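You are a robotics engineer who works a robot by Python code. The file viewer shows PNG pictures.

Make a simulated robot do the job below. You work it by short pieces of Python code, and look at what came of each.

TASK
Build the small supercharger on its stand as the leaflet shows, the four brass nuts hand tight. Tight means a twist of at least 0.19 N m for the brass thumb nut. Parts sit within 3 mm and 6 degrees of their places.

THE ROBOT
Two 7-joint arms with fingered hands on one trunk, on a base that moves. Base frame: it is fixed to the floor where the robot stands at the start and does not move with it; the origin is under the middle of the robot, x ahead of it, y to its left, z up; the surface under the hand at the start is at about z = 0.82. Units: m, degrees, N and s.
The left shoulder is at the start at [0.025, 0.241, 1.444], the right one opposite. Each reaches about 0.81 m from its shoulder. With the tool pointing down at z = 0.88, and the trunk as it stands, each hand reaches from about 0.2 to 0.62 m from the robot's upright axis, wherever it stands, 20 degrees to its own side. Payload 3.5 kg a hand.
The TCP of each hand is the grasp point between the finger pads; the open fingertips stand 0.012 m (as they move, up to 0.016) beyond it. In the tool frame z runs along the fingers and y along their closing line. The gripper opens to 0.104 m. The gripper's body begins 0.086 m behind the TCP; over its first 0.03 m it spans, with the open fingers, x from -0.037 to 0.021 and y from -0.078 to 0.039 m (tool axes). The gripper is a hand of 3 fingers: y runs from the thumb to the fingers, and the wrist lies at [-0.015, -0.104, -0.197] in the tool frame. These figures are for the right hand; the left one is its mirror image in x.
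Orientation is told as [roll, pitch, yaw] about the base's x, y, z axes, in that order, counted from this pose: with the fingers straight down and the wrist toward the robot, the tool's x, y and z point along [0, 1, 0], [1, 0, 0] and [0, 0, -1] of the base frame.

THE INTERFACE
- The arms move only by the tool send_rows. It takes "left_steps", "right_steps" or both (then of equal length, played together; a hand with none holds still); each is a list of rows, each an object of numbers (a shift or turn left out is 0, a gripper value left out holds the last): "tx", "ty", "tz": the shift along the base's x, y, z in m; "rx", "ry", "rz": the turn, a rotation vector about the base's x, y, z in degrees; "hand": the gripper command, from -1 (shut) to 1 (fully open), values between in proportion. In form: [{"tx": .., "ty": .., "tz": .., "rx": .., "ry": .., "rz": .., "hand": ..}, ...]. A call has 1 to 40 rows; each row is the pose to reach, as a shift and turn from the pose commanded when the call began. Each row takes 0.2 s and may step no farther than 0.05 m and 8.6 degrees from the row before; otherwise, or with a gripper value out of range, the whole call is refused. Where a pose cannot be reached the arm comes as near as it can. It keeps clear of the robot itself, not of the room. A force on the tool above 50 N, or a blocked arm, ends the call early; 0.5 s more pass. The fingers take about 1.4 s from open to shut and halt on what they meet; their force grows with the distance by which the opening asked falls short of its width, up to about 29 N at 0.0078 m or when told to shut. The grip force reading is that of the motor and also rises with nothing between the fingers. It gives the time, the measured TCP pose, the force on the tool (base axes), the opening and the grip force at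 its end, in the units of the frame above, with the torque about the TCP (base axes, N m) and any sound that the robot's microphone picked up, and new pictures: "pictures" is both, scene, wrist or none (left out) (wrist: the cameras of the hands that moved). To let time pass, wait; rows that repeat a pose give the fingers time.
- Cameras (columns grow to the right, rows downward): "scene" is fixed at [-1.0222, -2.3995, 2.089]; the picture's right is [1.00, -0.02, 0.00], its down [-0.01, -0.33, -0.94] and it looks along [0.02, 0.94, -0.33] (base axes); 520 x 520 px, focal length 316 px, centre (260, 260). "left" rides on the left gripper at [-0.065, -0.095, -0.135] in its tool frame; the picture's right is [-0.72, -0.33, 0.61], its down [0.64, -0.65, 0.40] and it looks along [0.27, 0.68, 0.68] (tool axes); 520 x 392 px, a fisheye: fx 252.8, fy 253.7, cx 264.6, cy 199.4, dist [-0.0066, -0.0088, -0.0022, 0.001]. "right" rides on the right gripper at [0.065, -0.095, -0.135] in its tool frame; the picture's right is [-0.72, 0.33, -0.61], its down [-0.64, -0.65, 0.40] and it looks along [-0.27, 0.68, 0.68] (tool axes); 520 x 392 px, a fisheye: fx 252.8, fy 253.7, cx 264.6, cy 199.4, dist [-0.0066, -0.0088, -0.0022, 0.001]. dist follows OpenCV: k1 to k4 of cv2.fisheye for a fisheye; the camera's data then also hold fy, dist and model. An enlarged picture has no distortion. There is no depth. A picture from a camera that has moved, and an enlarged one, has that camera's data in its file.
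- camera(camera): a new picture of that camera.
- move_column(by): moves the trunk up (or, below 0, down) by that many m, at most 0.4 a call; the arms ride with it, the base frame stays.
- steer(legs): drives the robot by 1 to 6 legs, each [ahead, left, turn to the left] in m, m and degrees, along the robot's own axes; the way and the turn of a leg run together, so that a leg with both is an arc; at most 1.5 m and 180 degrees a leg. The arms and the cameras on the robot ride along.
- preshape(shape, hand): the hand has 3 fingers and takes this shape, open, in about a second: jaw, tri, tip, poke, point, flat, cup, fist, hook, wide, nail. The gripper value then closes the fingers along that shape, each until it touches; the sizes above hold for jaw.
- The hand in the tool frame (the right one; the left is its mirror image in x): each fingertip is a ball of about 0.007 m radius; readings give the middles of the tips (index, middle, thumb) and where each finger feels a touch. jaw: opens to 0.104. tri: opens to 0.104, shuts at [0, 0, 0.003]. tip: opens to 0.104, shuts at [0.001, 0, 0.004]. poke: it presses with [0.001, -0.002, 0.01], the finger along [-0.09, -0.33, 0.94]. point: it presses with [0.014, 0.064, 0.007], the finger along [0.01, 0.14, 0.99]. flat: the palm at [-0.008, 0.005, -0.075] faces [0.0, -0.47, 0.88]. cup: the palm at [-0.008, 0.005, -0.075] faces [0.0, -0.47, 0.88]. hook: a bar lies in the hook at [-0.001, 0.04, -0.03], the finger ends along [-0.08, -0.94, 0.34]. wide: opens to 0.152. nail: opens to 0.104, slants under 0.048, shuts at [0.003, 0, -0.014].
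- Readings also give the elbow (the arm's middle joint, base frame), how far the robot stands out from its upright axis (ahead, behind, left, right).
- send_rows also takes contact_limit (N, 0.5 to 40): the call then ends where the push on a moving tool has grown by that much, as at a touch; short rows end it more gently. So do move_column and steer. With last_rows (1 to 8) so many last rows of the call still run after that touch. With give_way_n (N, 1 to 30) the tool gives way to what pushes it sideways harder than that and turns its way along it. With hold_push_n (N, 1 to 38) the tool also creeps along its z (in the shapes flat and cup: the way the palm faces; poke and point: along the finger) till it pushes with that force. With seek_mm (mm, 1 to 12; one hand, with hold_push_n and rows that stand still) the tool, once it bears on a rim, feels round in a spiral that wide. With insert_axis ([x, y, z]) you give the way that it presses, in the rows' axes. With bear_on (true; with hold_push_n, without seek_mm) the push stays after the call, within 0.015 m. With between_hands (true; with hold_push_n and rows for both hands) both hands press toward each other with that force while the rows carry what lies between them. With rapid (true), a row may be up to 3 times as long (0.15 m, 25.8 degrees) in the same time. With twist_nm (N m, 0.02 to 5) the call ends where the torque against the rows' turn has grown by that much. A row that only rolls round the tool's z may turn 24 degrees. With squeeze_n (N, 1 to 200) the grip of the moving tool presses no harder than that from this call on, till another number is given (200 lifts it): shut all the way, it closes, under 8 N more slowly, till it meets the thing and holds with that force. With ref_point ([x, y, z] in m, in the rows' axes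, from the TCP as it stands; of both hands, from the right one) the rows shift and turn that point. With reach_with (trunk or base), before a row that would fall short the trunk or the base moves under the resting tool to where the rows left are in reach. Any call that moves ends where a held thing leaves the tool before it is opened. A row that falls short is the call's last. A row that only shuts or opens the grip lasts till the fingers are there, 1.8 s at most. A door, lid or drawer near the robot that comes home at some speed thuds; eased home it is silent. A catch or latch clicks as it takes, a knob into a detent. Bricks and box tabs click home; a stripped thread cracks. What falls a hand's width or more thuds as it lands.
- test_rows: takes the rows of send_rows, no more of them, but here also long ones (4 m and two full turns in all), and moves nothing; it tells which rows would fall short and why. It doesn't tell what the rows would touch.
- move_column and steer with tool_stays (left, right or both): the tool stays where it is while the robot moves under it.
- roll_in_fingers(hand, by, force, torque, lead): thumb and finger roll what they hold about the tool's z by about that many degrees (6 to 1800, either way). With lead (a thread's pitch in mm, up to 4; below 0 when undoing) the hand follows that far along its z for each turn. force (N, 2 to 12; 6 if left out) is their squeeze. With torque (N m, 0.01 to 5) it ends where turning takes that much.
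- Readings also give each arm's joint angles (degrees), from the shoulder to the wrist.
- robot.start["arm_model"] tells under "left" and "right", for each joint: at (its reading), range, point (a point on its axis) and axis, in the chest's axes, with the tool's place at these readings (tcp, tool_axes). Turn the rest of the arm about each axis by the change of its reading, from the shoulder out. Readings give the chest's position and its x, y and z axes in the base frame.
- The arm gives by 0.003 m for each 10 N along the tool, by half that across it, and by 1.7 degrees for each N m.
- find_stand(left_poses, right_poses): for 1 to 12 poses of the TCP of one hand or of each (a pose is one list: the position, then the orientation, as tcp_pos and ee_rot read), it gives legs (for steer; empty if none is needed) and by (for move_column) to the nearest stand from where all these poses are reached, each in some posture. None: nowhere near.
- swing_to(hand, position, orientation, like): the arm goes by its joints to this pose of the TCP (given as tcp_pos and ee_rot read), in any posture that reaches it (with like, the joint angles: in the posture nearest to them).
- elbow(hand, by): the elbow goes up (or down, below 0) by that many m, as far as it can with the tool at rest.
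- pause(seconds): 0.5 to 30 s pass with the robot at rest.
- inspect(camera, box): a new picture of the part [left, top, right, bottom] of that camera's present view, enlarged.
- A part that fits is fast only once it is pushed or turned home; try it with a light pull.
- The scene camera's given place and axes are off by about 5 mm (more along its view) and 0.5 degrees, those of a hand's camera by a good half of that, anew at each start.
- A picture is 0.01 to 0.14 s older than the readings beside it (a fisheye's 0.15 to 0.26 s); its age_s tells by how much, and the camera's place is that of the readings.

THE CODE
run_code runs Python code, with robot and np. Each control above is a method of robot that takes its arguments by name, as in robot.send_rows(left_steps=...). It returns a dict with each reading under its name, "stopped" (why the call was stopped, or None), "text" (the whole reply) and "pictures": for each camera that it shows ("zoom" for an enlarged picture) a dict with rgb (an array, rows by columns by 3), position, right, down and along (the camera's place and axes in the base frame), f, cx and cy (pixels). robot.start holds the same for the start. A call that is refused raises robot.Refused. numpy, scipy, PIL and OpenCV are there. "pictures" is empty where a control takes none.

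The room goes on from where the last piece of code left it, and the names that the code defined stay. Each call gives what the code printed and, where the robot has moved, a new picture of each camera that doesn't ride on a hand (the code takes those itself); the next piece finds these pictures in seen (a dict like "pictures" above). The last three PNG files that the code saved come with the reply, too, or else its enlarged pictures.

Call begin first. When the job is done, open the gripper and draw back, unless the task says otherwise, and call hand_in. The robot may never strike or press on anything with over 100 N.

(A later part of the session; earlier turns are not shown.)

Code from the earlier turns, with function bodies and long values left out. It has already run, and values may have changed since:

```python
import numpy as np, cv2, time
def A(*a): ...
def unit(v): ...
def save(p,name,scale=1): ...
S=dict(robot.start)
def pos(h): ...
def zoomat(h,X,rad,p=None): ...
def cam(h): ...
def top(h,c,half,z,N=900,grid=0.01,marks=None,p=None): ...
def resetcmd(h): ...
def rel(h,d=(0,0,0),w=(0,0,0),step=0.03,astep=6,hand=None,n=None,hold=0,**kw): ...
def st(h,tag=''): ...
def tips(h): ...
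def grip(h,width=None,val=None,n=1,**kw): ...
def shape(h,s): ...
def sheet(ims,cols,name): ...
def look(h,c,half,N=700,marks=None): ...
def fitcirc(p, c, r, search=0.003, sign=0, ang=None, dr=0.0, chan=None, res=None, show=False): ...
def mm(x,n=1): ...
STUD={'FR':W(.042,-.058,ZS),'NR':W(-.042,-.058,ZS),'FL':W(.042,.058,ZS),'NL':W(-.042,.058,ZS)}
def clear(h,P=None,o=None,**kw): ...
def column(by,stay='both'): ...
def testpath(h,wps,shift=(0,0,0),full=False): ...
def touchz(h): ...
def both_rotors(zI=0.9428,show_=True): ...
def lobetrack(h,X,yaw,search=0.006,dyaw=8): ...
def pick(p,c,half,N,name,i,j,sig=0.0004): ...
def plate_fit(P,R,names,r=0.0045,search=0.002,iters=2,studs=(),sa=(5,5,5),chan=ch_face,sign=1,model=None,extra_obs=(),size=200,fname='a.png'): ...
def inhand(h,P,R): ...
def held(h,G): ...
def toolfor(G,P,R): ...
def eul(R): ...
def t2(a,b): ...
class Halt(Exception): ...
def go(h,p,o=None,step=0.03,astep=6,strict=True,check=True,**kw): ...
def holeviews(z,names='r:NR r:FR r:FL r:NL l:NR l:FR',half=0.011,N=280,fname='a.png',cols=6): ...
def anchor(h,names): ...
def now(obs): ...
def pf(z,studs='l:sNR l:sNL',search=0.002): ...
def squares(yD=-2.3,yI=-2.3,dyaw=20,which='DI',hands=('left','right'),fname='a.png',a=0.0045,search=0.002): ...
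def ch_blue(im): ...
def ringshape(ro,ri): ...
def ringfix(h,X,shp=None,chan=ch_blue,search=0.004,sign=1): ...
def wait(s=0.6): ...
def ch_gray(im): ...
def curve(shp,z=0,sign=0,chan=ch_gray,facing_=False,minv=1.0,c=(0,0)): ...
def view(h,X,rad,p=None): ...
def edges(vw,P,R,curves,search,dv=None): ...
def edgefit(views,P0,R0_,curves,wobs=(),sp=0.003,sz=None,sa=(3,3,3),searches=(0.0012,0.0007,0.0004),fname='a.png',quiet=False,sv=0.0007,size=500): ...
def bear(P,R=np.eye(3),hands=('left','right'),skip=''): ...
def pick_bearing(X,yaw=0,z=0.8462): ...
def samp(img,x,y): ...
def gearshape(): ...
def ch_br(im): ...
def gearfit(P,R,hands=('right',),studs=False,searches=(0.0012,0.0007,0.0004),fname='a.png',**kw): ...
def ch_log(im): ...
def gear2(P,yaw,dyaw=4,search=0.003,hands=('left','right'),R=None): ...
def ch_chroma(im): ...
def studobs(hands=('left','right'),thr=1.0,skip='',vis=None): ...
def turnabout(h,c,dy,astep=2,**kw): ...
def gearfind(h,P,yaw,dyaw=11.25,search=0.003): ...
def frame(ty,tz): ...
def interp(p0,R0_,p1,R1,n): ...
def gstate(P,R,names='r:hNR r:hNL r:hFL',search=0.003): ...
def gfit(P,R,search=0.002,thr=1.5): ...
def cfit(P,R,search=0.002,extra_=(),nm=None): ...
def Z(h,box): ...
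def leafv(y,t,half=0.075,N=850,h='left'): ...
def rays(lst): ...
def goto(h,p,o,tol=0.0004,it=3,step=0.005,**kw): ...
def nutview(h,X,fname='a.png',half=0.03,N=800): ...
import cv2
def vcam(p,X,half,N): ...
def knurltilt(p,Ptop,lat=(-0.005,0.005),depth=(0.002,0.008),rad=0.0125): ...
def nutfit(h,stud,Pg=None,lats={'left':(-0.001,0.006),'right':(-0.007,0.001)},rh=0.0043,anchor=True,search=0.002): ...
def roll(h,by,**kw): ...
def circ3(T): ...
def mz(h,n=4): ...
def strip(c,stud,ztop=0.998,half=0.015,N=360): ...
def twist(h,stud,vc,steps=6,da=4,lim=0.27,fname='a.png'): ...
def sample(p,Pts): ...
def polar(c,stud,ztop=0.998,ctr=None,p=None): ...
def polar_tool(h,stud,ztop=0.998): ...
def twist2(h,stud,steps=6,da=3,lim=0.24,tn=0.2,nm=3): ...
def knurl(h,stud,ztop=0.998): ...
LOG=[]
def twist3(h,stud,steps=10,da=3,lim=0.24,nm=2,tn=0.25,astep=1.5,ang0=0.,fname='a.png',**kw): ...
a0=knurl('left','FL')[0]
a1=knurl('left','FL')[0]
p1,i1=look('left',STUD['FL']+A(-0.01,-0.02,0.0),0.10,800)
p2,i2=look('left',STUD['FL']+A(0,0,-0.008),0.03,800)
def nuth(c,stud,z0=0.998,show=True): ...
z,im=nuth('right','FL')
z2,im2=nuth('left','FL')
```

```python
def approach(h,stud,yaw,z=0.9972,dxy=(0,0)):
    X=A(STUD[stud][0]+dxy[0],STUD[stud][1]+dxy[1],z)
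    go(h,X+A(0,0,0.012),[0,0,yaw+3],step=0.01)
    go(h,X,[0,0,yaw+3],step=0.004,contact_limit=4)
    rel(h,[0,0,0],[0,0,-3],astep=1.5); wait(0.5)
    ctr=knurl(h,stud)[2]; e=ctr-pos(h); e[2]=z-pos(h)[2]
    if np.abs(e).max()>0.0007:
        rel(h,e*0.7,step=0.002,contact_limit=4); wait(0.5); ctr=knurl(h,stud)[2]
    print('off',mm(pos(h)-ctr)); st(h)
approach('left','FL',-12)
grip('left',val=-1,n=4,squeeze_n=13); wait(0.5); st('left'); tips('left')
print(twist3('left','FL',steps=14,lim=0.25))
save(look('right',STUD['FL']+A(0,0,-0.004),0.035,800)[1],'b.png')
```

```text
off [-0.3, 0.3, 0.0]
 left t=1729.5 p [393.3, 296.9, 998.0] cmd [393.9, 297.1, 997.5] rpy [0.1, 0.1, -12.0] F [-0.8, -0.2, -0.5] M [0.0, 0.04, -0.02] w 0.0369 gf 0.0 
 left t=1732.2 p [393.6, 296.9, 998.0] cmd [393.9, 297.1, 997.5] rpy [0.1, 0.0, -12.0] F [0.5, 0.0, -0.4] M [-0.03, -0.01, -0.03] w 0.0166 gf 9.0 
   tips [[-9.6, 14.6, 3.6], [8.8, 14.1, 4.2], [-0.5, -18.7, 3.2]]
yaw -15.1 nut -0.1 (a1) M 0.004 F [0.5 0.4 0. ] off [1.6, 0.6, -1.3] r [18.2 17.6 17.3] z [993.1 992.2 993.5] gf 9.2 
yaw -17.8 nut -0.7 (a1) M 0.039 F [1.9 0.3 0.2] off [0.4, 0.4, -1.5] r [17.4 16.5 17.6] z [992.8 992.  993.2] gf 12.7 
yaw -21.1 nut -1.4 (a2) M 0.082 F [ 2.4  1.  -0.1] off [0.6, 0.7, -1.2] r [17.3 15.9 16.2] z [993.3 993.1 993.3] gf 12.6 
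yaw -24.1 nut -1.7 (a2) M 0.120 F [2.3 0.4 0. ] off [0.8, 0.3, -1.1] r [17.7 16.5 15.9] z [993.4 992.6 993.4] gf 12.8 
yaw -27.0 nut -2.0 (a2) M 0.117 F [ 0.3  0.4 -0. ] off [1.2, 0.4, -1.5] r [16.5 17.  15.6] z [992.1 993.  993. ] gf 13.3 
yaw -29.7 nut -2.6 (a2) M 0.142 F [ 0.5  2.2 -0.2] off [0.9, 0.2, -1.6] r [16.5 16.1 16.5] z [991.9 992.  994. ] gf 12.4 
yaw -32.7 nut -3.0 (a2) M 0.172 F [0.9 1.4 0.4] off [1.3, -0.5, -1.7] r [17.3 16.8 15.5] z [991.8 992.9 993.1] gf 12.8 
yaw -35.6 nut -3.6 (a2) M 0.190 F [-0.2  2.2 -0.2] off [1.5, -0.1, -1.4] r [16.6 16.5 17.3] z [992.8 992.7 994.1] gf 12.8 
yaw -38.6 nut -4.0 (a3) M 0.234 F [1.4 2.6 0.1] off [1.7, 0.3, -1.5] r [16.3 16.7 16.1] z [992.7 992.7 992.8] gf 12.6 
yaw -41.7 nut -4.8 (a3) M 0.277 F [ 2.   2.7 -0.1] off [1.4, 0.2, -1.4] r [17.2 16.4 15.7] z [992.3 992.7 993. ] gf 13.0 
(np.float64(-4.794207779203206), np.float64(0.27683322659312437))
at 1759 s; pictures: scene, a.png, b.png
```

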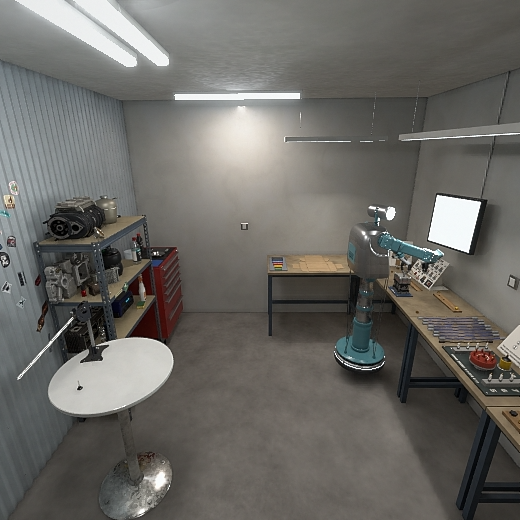

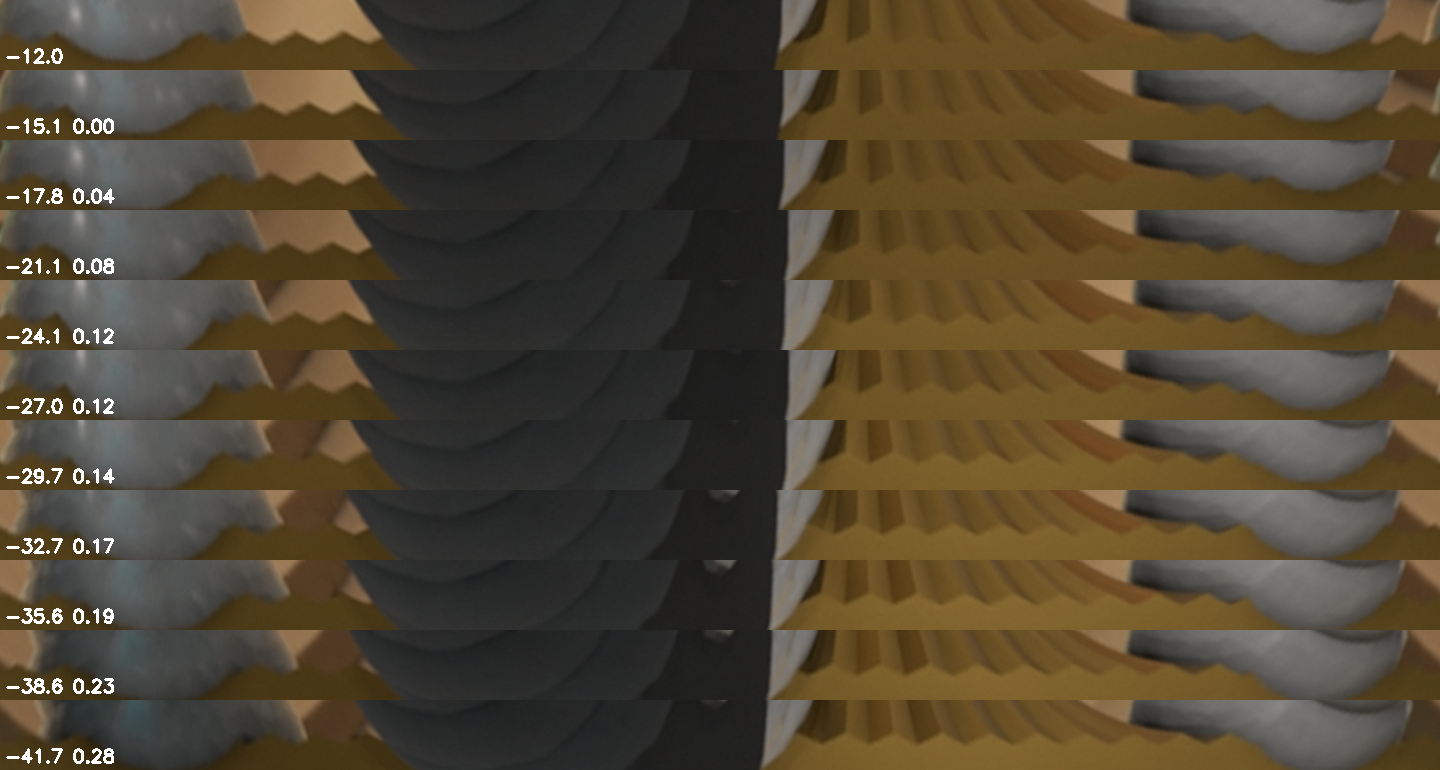

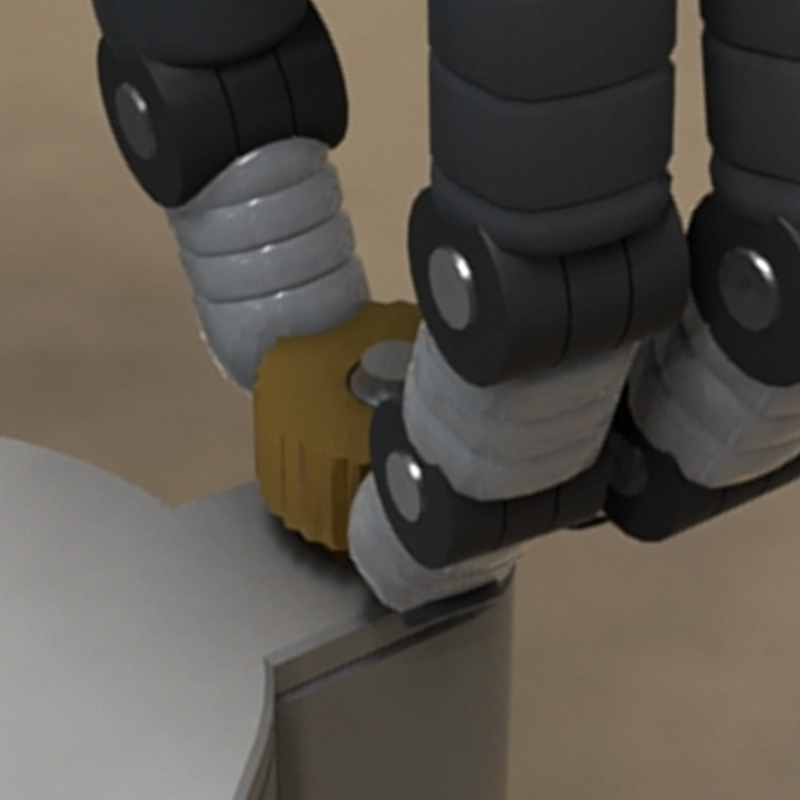

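```python
print([k for k in S if not k.startswith(('left_','right_'))])
grip('left',0.036,n=4); wait(0.5); st('left')
rel('left',[0,0,0.03],step=0.006,contact_limit=5); go('left',(0.40,0.31,1.07),[0,0,-20]); st('left')
for dy in (0.15,0.20,0.24):
    for dz in (0,-0.08,-0.14):
        print(dy,dz,'|',testpath('left',[((0.48,0.73,1.0),[0,0,20]),((0.48,0.73,0.832),[0,0,20]),((0.585,0.82,0.95),[0,0,20]),((0.585,0.82,0.832),[0,0,20])],shift=(0,dy,dz)))
```

```text
['stopped', 'text', 'time', 'trunk travel left (down, up)', 'robot x, y, heading', 'stands out', 'chest position', 'chest axes', 'pictures', 'arm_model', "left joints allow a turn about the tool's z of", "right joints allow a turn about the tool's z of", 'left hand out of reach, approached as far as the arm can', 'stopped in row 4 (left hand)', 'stopped in row 9 (left hand)', 'stopped in row 3 (right hand)', 'stopped in row 10 (right hand)', 'stopped in row 4 (right hand)', 'stopped in row 12 (right hand)', 'stopped in row 6 (right hand)', 'stopped in row 1 (right hand)', 'stopped in row 6 (left hand)', 'stopped in row 8 (right hand)', 'stopped in row 7 (right hand)', 'fingers rolled', 'strokes']
 left t=1763.5 p [393.4, 295.7, 996.7] cmd [394.1, 296.9, 996.7] rpy [0.2, 0.0, -42.2] F [0.0, 0.6, -0.1] M [0.03, 0.02, 0.03] w 0.0351 gf 0.1 
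 left t=1766.6 p [399.1, 309.9, 1070.8] cmd [399.9, 310.0, 1070.1] rpy [-0.2, -0.1, -20.2] F [-0.1, -0.2, 0.2] M [0.01, 0.01, -0.02] w 0.0351 gf 0.0 
0.15 0 | left hand would fall short: row 4 (row 4: the arm is stretched; short by 0.095 m and 0.0 degrees; the last pose is in reach with the trunk moved by -0.15 m; with reach_with the robot looks for a place from which the rows are in reach)
0.15 -0.08 | left hand would fall short: row 4 (row 4: the arm is stretched; short by 0.01 m and 0.0 degrees; the last pose is in reach with the trunk moved by -0.1 m; with reach_with the robot looks for a place from which the rows are in reach)
0.15 -0.14 | every row is in reach
0.2 0 | left hand would fall short: row 4 (row 4: the arm is stretched; short by 0.057 m and 0.0 degrees; the last pose is in reach with the trunk moved by -0.15 m; with reach_with the robot looks for a place from which the rows are in reach)
0.2 -0.08 | every row is in reach
0.2 -0.14 | every row is in reach
0.24 0 | left hand would fall short: row 4 (row 4: the arm is stretched; short by 0.032 m and 0.0 degrees; the last pose is in reach with the trunk moved by -0.1 m; with reach_with the robot looks for a place from which the rows are in reach)
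0.24 -0.08 | every row is in reach
0.24 -0.14 | every row is in reach
at 1768 s; pictures: scene
```

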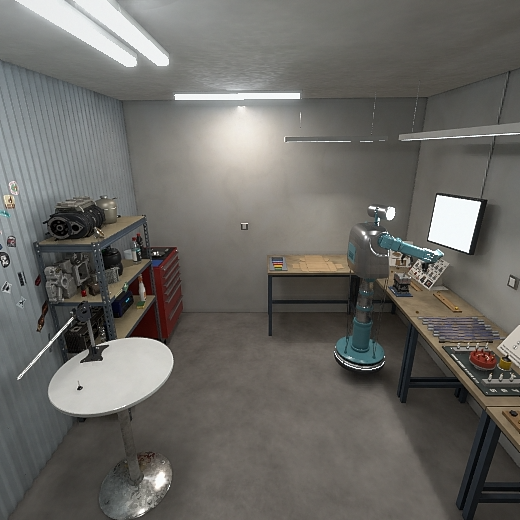

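```python
for dz in (-0.08,-0.12,-0.15):
    print(dz,testpath('left',[((0.46,0.55,1.05),[0,0,0]),((0.48,0.73,0.95),[0,0,20]),((0.48,0.73,0.830),[0,0,20])],shift=(0,0,dz)))
shape('left','tip'); grip('left',0.038,squeeze_n=5)
go('left',(0.44,0.56,1.03),[0,0,0]); column(-0.12)
go('left',(0.47,0.72,0.90),[0,0,20]); wait(0.6); st('left')
p1,i1=top('left',A(0.48,0.73),0.04,0.834,800)
p2,i2=top('right',A(0.48,0.73),0.04,0.834,800)
sheet([i1,i2],2,'a.png'); save(cam('left')['rgb'],'b.png')
```

```text
-0.08 every row is in reach
-0.12 every row is in reach
-0.15 every row is in reach
chest [0.0275, 0.1671, 1.2777]
 left t=1780.9 p [470.0, 718.5, 899.7] cmd [470.0, 719.1, 899.8] rpy [0.2, 0.1, 19.8] F [-0.2, -0.5, -0.3] M [0.0, 0.01, 0.02] w 0.0391 gf 0.0
at 1783 s; pictures: scene, a.png, b.png
```

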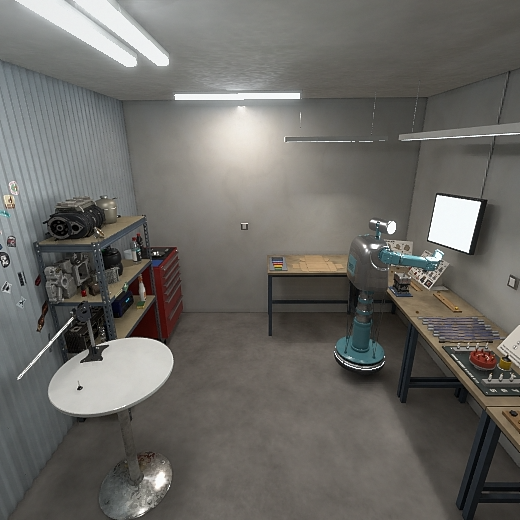

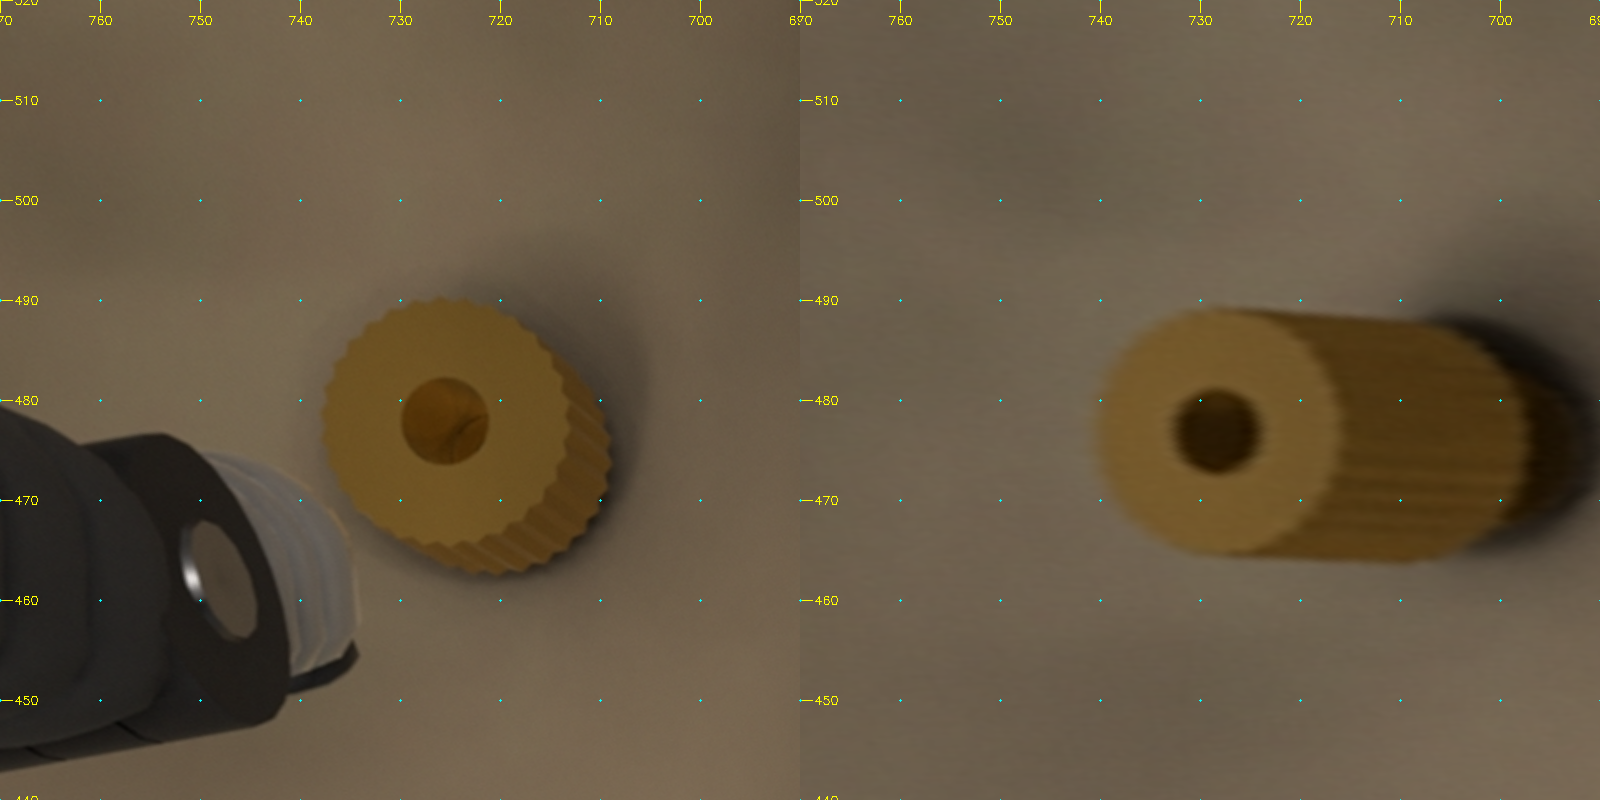

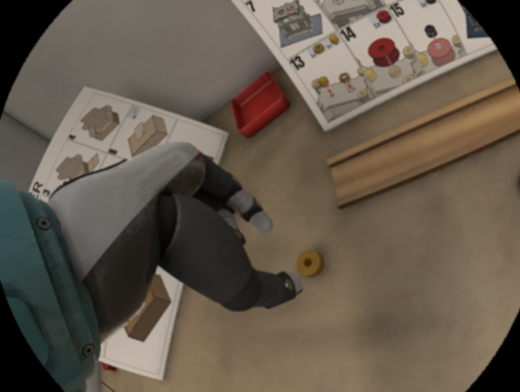

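```python
ims=[look('left',A(0.66,y,0.87),0.055,600)[1] for y in (0.64,0.57,0.50)]
sheet(ims,3,'b.png')
def findnut(h,X,z=0.835,rh=0.0043):
    X=A(X[0],X[1],z); p=zoomat(h,X,0.025); r=fitcirc(p,X,rh,search=0.004); print('nut',mm(r[0]),round(r[2],1)); return r[0]
def picknut(h,X,yaw):
    X=findnut(h,X)
    go(h,(X[0],X[1],0.856),[0,0,yaw],step=0.01); wait(0.6)
    X=findnut(h,X); print('tcp',mm(pos(h)))
    go(h,(X[0],X[1],0.842),[0,0,yaw],step=0.005,contact_limit=4)
    goto(h,(X[0],X[1],0.834),[0,0,yaw],it=1,tol=0.0008,contact_limit=4)
    grip(h,0.018,n=4,squeeze_n=5); wait(0.6); st(h); tips(h); print(touchz(h))
    i0=look(h,pos(h),0.03,700)[1]
    rel(h,[0,0,0.024],step=0.006); wait(0.6); st(h); tips(h)
    sheet([i0,look(h,pos(h),0.03,700)[1]],2,'a.png')
picknut('left',A(0.4775,0.7253),20)
```

```text
nut [477.6, 725.1, 835.0] 1.8
nut [476.7, 724.7, 835.0] 1.4
tcp [476.4, 725.6, 856.4]
 left t=1794.2 p [476.1, 726.0, 835.5] cmd [475.4, 725.8, 835.1] rpy [0.1, -0.4, 20.3] F [0.6, 0.0, 0.2] M [0.03, -0.02, 0.0] w 0.0391 gf 0.1 
 left t=1796.9 p [476.1, 725.9, 835.4] cmd [475.4, 725.8, 835.1] rpy [0.1, -0.4, 20.3] F [1.2, 0.1, 0.0] M [0.02, -0.01, -0.02] w 0.0228 gf 5.1 
   tips [[0.0, 16.6, 4.0], [8.6, -2.0, -56.8], [-0.4, -16.5, 2.2]]
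[[-0.001   0.0117  0.0032]
 [ 0.0013 -0.011   0.0036]]
 left t=1799.2 p [475.1, 725.4, 859.4] cmd [475.4, 725.7, 859.1] rpy [0.2, -0.3, 20.3] F [0.4, -0.2, -1.2] M [-0.01, 0.01, 0.0] w 0.0228 gf 5.2 
   tips [[0.0, 16.6, 4.0], [8.6, -2.0, -56.8], [-0.4, -16.5, 2.2]]
at 1800 s; pictures: scene, b.png, a.png
```

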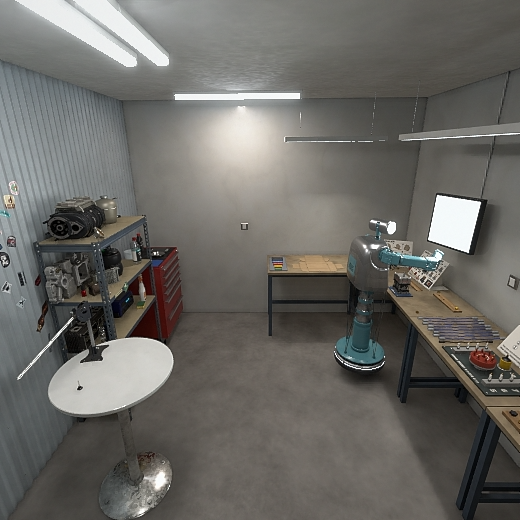

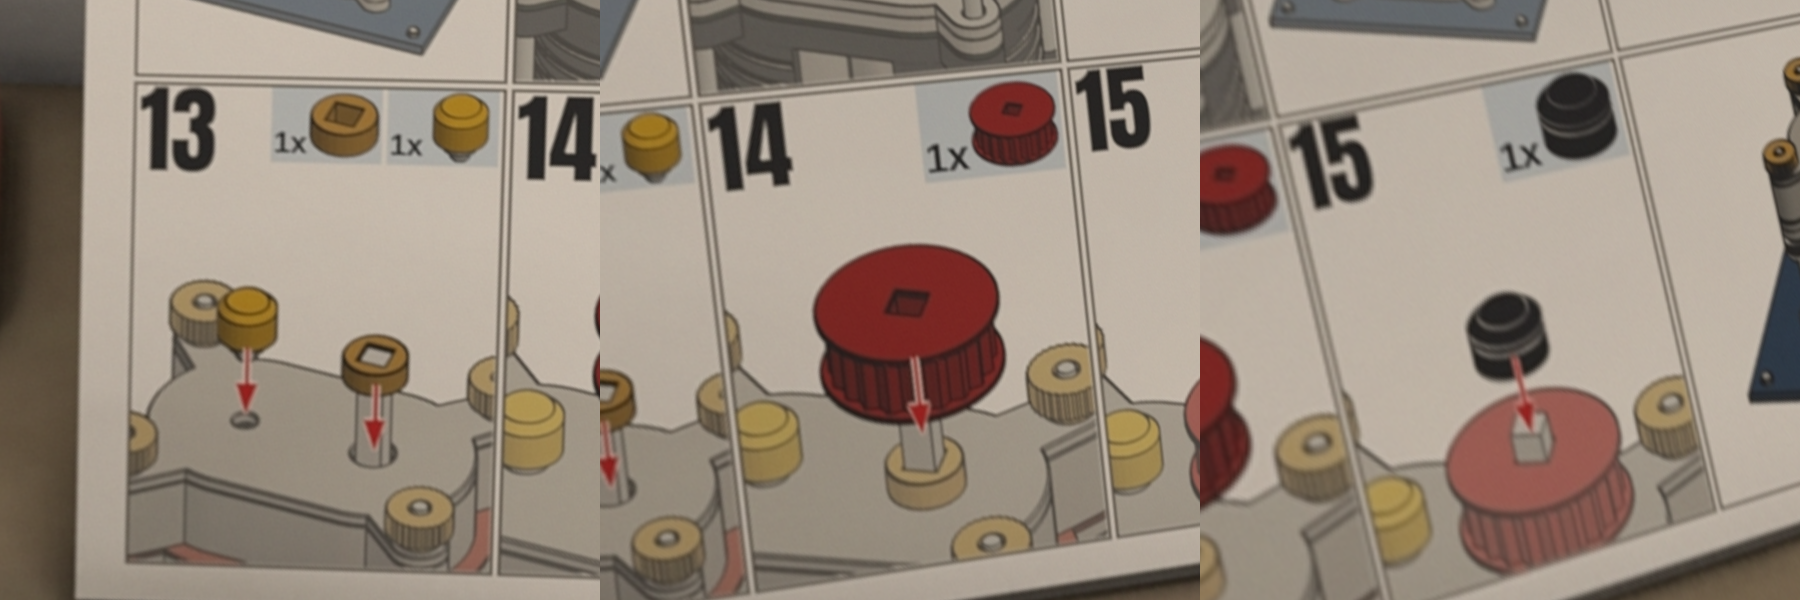

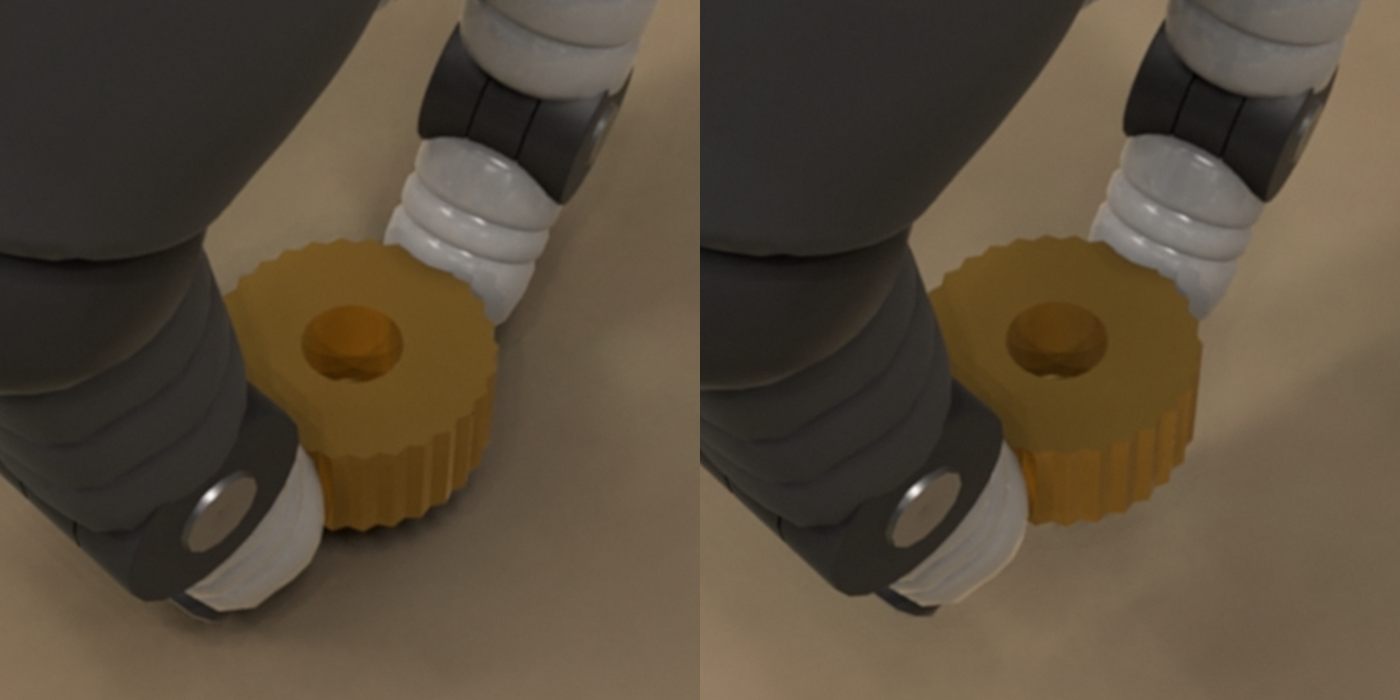

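```python
go('left',(0.47,0.70,0.95),[0,0,20],step=0.02); go('left',(0.42,0.50,1.07),[0,0,-10],step=0.025); st('left')
column(0.13)
print(testpath('right',[((0.42,0.05,1.07),[0,0,95]),((0.36,0.01,1.04),[0,0,90])]))
go('right',(0.42,0.05,1.07),[0,0,95]); go('right',(0.36,0.01,1.04),[0,0,90]); st('right')
X=STUD['NR']+A(0,0,0.028)
print(clear('left',X,[0,0,-45]),clear('left',X-A(0,0,0.032),[0,0,-45]),clear('left',X-A(0,0,0.032),[0,0,-10]),clear('left',X-A(0,0,0.032),[0,0,-90]))
print(testpath('left',[((0.31,0.30,1.07),[0,0,-45]),(X+A(0,0,0.04),[0,0,-45]),(X-A(0,0,0.032),[0,0,-45]),(X-A(0,0,0.032),[0,0,-25]),(X-A(0,0,0.032),[0,0,-90])]))
```

```text
left t=1805.8 p [420.1, 501.7, 1069.7] cmd [420.0, 500.3, 1070.0] rpy [0.2, 0.2, -9.9] F [1.0, 0.1, -0.6] M [-0.03, 0.01, -0.01] w 0.0228 gf 4.8 
   > left_touch: [[-0.0011, 0.0124, 0.004], -, [0.0013, -0.0109, 0.0033]]
chest [0.0058, 0.1662, 1.4044]
every row is in reach
 right t=1811.2 p [359.2, 10.0, 1042.2] cmd [359.7, 10.0, 1040.7] rpy [-0.3, 0.0, 90.0] F [-0.2, 1.2, -0.1] M [0.01, 0.0, -0.02] w 0.0001 gf 4.1 
[(26, 'fing', 'NR'), (26, 'fing', 'shaft'), (31, 'thumb', 'NR')] [(2, 'fing', 'NR'), (6, 'thumb', 'NR'), (23, 'fing', 'shaft')] [(2, 'fing', 'NR'), (6, 'thumb', 'NR'), (8, 'fing', 'shaft')] [(2, 'fing', 'NR'), (6, 'thumb', 'NR'), (21, 'thumb', 'shaft')]
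every row is in reach
at 1811 s; pictures: scene
```

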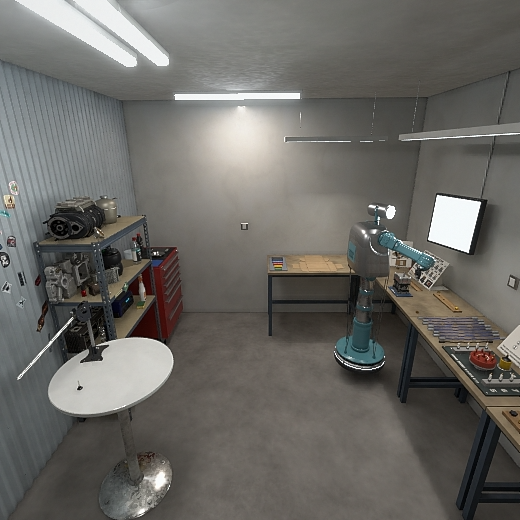

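```python
go('left',(0.31,0.30,1.07),[0,0,-45],step=0.02); go('left',X+A(0,0,0.04),[0,0,-45],step=0.02); go('left',X,[0,0,-45],step=0.008); wait(0.6); st('left'); tips('left')
P,ax=nutfit('left','NR',Pg=pos('left')+A(0,0,0.0005),search=0.004,lats={'left':(-0.001,0.006),'right':(-0.006,0.002)})
nutview('left',STUD['NR']+A(0,0,0.012),'b.png',half=0.04)
```

```text
left t=1821.2 p [305.0, 184.5, 1027.9] cmd [304.8, 183.8, 1028.2] rpy [-0.1, 0.1, -45.1] F [-0.3, 0.2, 0.2] M [0.0, 0.01, 0.01] w 0.0228 gf 4.9 
   tips [[-0.4, 16.6, 2.9], [8.6, -2.0, -56.8], [0.2, -16.9, 1.9]]
top [305.2, 183.2, 1028.4] off [0.5, -0.4, 28.1] [0.09, 0.09] viewcorr {'left': [-0.4, -0.6, -0.2], 'right': [0.4, -0.4, -0.6]} axis deg [ 0.3 -1.5] bottom off [0.5, 0.0, 12.1]
at 1824 s; pictures: scene, a.png, b.png
```

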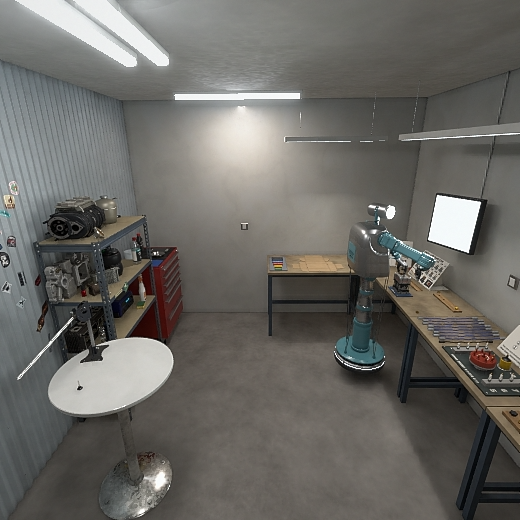

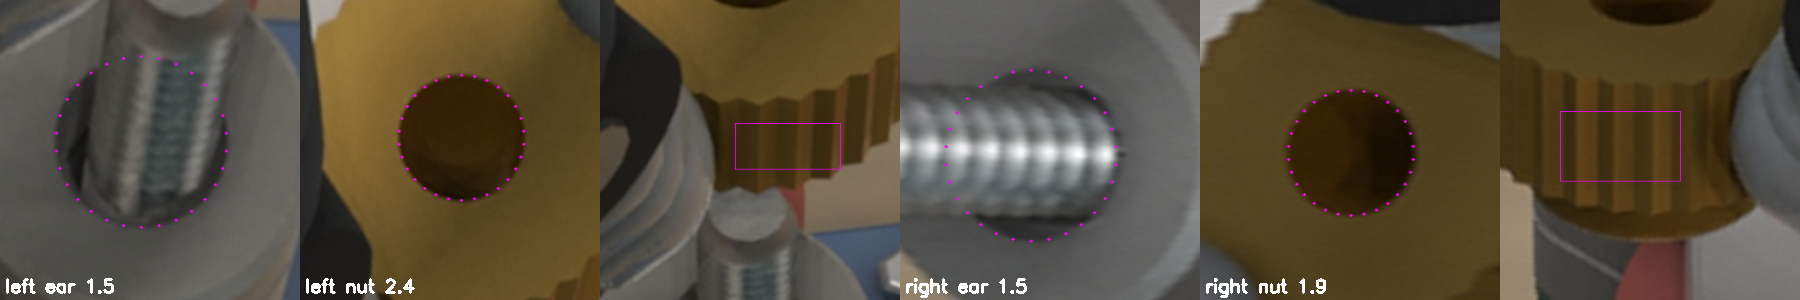

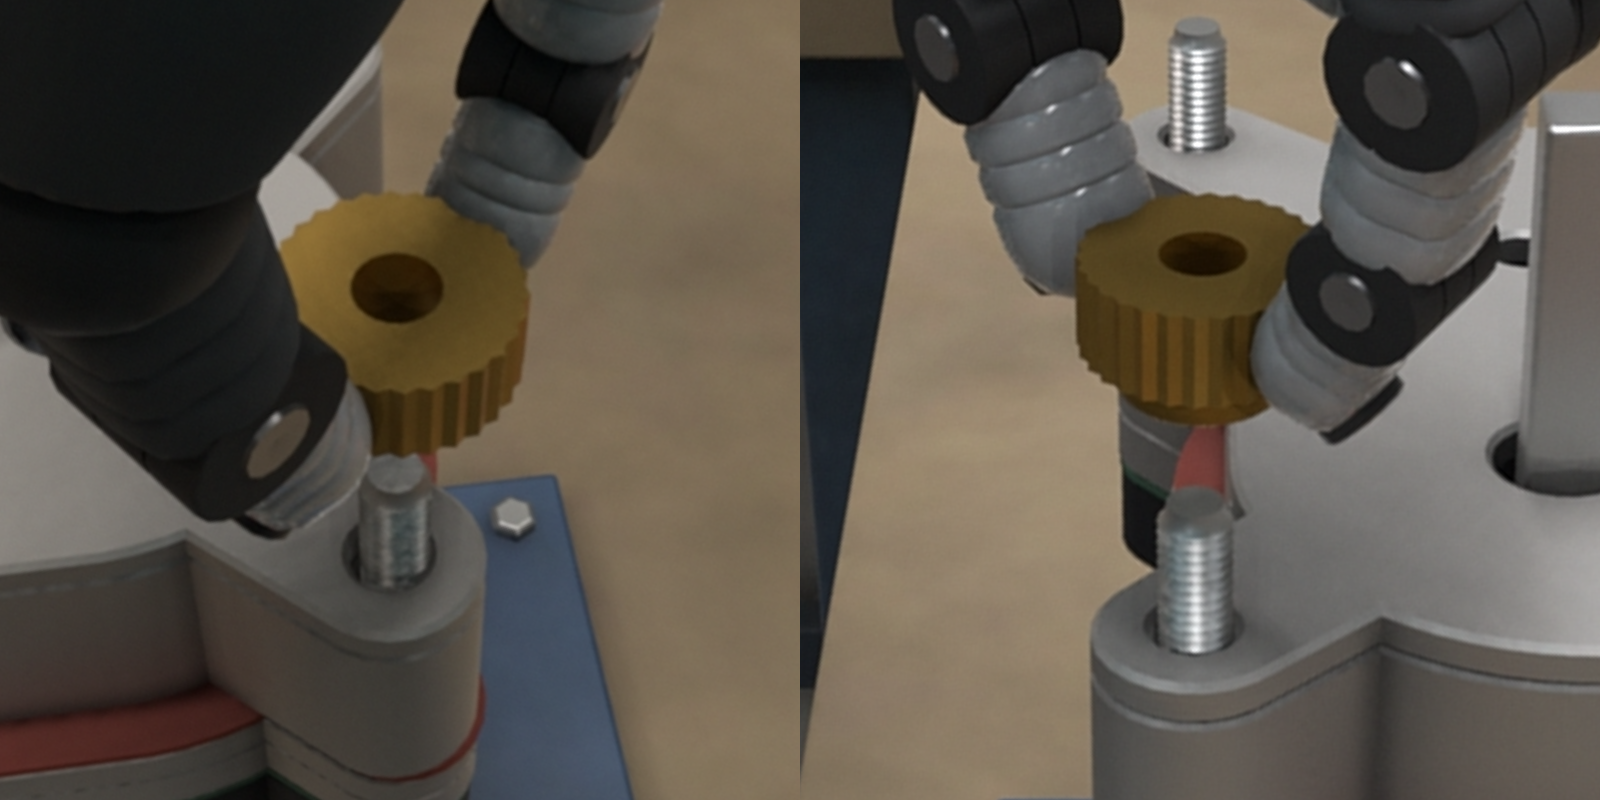

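```python
LN={'left':(-0.001,0.006),'right':(-0.006,0.002)}
rel('left',[-0.0004,0.0002,-0.011],step=0.003); wait(0.6); st('left')
P,ax=nutfit('left','NR',Pg=pos('left')+A(0,0,0.0005),search=0.003,lats=LN)
e=STUD['NR']-P; e[2]=0
if np.linalg.norm(e)<0.0016:
    rel('left',e*0.6+A(0,0,-0.008),step=0.001,contact_limit=2.5); st('left')
    if not S['stopped']:
        rel('left',[0,0,-0.0065],step=0.0007,contact_limit=2.0); st('left')
    wait(0.6); st('left'); print(S['left_mean force'])
    P,ax=nutfit('left','NR',Pg=A(*STUD['NR'][:2],pos('left')[2]+0.001),search=0.003,anchor=False,lats=LN)
nutview('left',STUD['NR']+A(0,0,-0.002),'b.png',half=0.03)
```

```text
left t=1827.6 p [304.6, 183.9, 1018.1] cmd [304.4, 184.0, 1017.4] rpy [-0.1, 0.1, -45.1] F [0.1, 0.9, -1.3] M [0.01, -0.03, 0.02] w 0.0194 gf 4.9 
top [304.4, 182.7, 1016.8] off [-0.3, -0.9, 16.5] [0.31, 0.31] viewcorr {'left': [-1.0, -0.7, -0.5], 'right': [0.3, -0.5, -0.7]} axis deg [-0.3 -0.3] bottom off [-0.2, -0.8, 0.5]
 left t=1831.4 p [304.1, 185.1, 1008.4] cmd [304.5, 184.6, 1009.2] rpy [-0.1, 0.1, -45.1] F [-0.7, 0.2, -0.5] M [0.01, -0.08, 0.04] w 0.0194 gf 5.9 
 left t=1834.0 p [304.6, 182.5, 1002.6] cmd [304.5, 184.6, 1002.7] rpy [-0.1, 0.1, -45.1] F [-1.1, 0.7, 0.0] M [-0.01, 0.01, 0.01] w 0.0189 gf 4.8 
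 left t=1834.7 p [304.3, 184.3, 1004.1] cmd [304.5, 184.6, 1002.7] rpy [-0.2, 0.1, -45.1] F [0.0, 0.3, -2.0] M [-0.01, 0.01, 0.01] w 0.0189 gf 4.9 
[-0.12, -0.19, -1.12]
top [304.5, 183.8, 1003.1] off [-0.1, 0.2, 2.8] [0.19, 0.19] viewcorr {'left': [0.0, 0.0, 0.0], 'right': [0.0, 0.0, 0.0]} axis deg [-0.3 -3. ] bottom off [-0.1, 1.0, -13.2]
at 1837 s; pictures: scene, a.png, b.png
```

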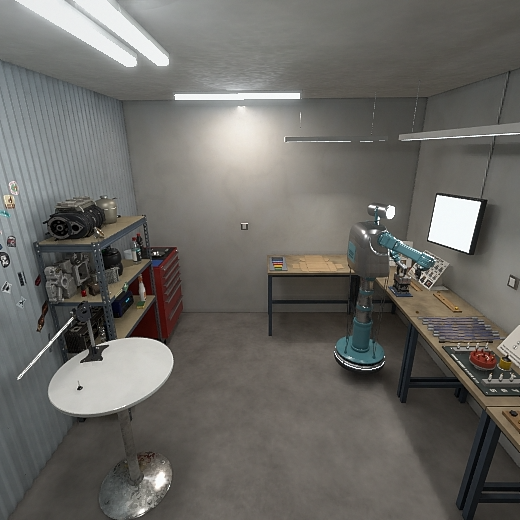

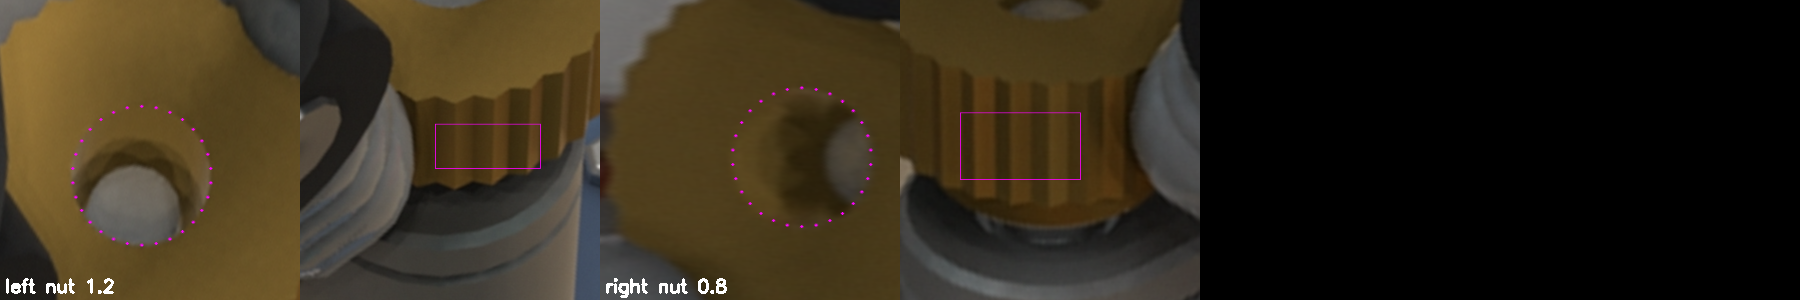

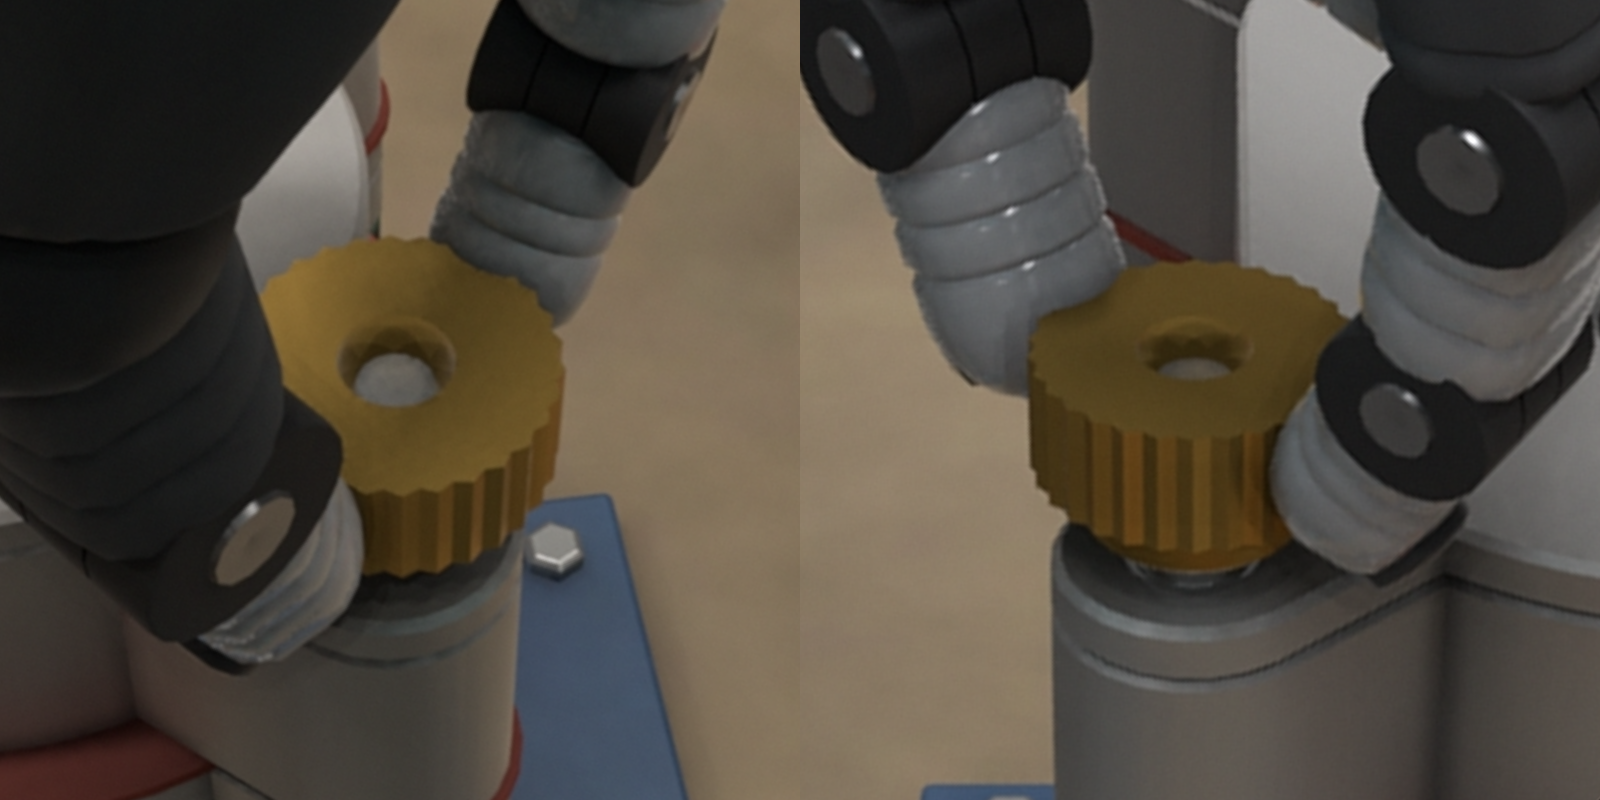

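```python
def rundown(h,stud,by=360,force=5,lead=1.5,z0=None):
    try:
        r=roll(h,by,force=force,lead=lead); print('stop:',r['stopped'])
    except robot.Refused as e:
        print('refused',e); wait(0.6); resetcmd(h); st(h); return None
    wait(0.6)
    z=nuth(h,stud,z0=z0 or 0.9995)[0]; print('nut top %.2f'%(z*1000)); return z
rel('left',[0,0,-0.0012],step=0.0006,contact_limit=2.0); wait(0.5); st('left')
z=rundown('left','NR',z0=1.001)
i1=look('right',STUD['NR']+A(0,0,-0.004),0.025,600)[1]
if z is not None and z<1.0028:
    z=rundown('left','NR',z0=1.000)
i2=look('right',STUD['NR']+A(0,0,-0.004),0.025,600)[1]
sheet([i1,i2,look('left',STUD['NR']+A(0,0,-0.004),0.025,600)[1]],3,'a.png')
```

```text
left t=1840.0 p [304.1, 184.3, 1003.6] cmd [304.5, 184.6, 1001.5] rpy [-0.1, 0.1, -45.1] F [-1.4, -0.2, 0.7] M [0.0, 0.01, 0.0] w 0.0188 gf 4.3 
trunk travel left (down, up): [-0.5, 0.254] | stands out: [0.427, 0.24, 0.434, 0.538] | fingers rolled: 358.0 | strokes: 11
 left t=1862.7 p [304.5, 184.3, 1000.0] cmd [304.5, 184.3, 1000.0] rpy [-0.1, 0.1, -45.1] F [0.5, -0.3, 0.0] M [0.01, -0.03, -0.02] w 0.0286 gf 0.1 
stop: None
nut top 1001.45
trunk travel left (down, up): [-0.5, 0.254] | stands out: [0.427, 0.24, 0.434, 0.538] | fingers rolled: 360.0 | strokes: 12
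 left t=1891.1 p [305.9, 183.3, 998.5] cmd [305.9, 183.3, 998.5] rpy [-0.1, 0.1, -45.1] F [-0.1, 0.6, 0.2] M [0.0, 0.0, -0.02] w 0.0281 gf 0.0 
stop: None
nut top 1000.00
at 1893 s; pictures: scene, a.png
```

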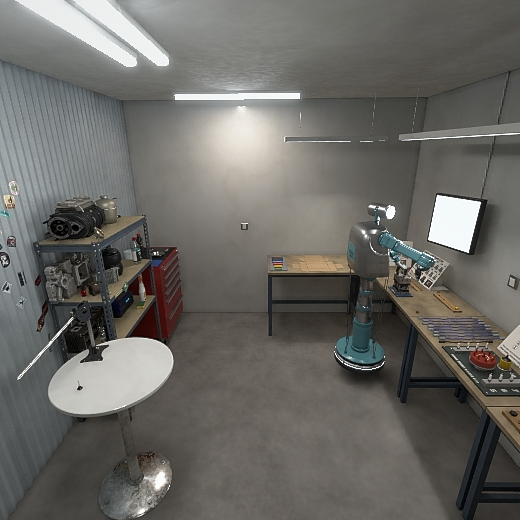

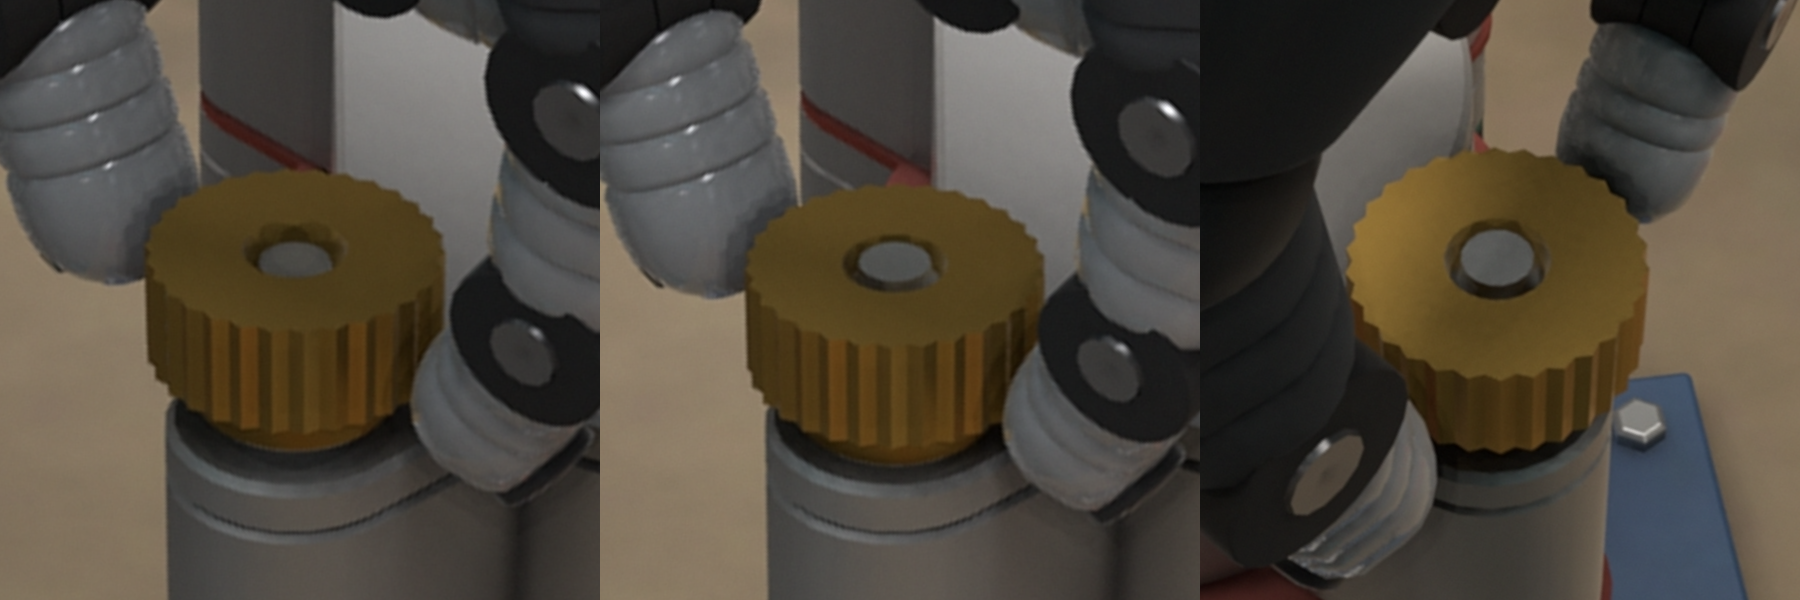

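```python
def recentre(h,stud,z):
    ctr=knurl(h,stud)[2]; e=ctr-pos(h); e[2]=z-pos(h)[2]; print('err',mm(e))
    if np.abs(e).max()>0.0007:
        rel(h,e*0.7,step=0.002,contact_limit=4); wait(0.5); st(h)
recentre('left','NR',0.999)
z=rundown('left','NR',z0=0.998)
for k in range(3):
    if z is None: break
    recentre('left','NR',0.9975)
    z1=rundown('left','NR',by=90,z0=0.9975,lead=1.0)
    if z1 is None or z-z1<0.00015: break
    z=z1
sheet([look(c,STUD['NR']+A(0,0,-0.004),0.025,600)[1] for c in ('left','right')],2,'a.png')
```

```text
err [-0.0, 0.4, 0.4]
refused the controller broke the call off; the robot may have moved
 left t=1922.6 p [305.7, 183.3, 996.1] cmd [305.7, 183.3, 996.1] rpy [-0.1, 0.1, -45.1] F [1.4, -0.1, 0.5] M [-0.02, 0.0, -0.04] w 0.0187 gf 5.4
at 1923 s; pictures: scene, a.png
```

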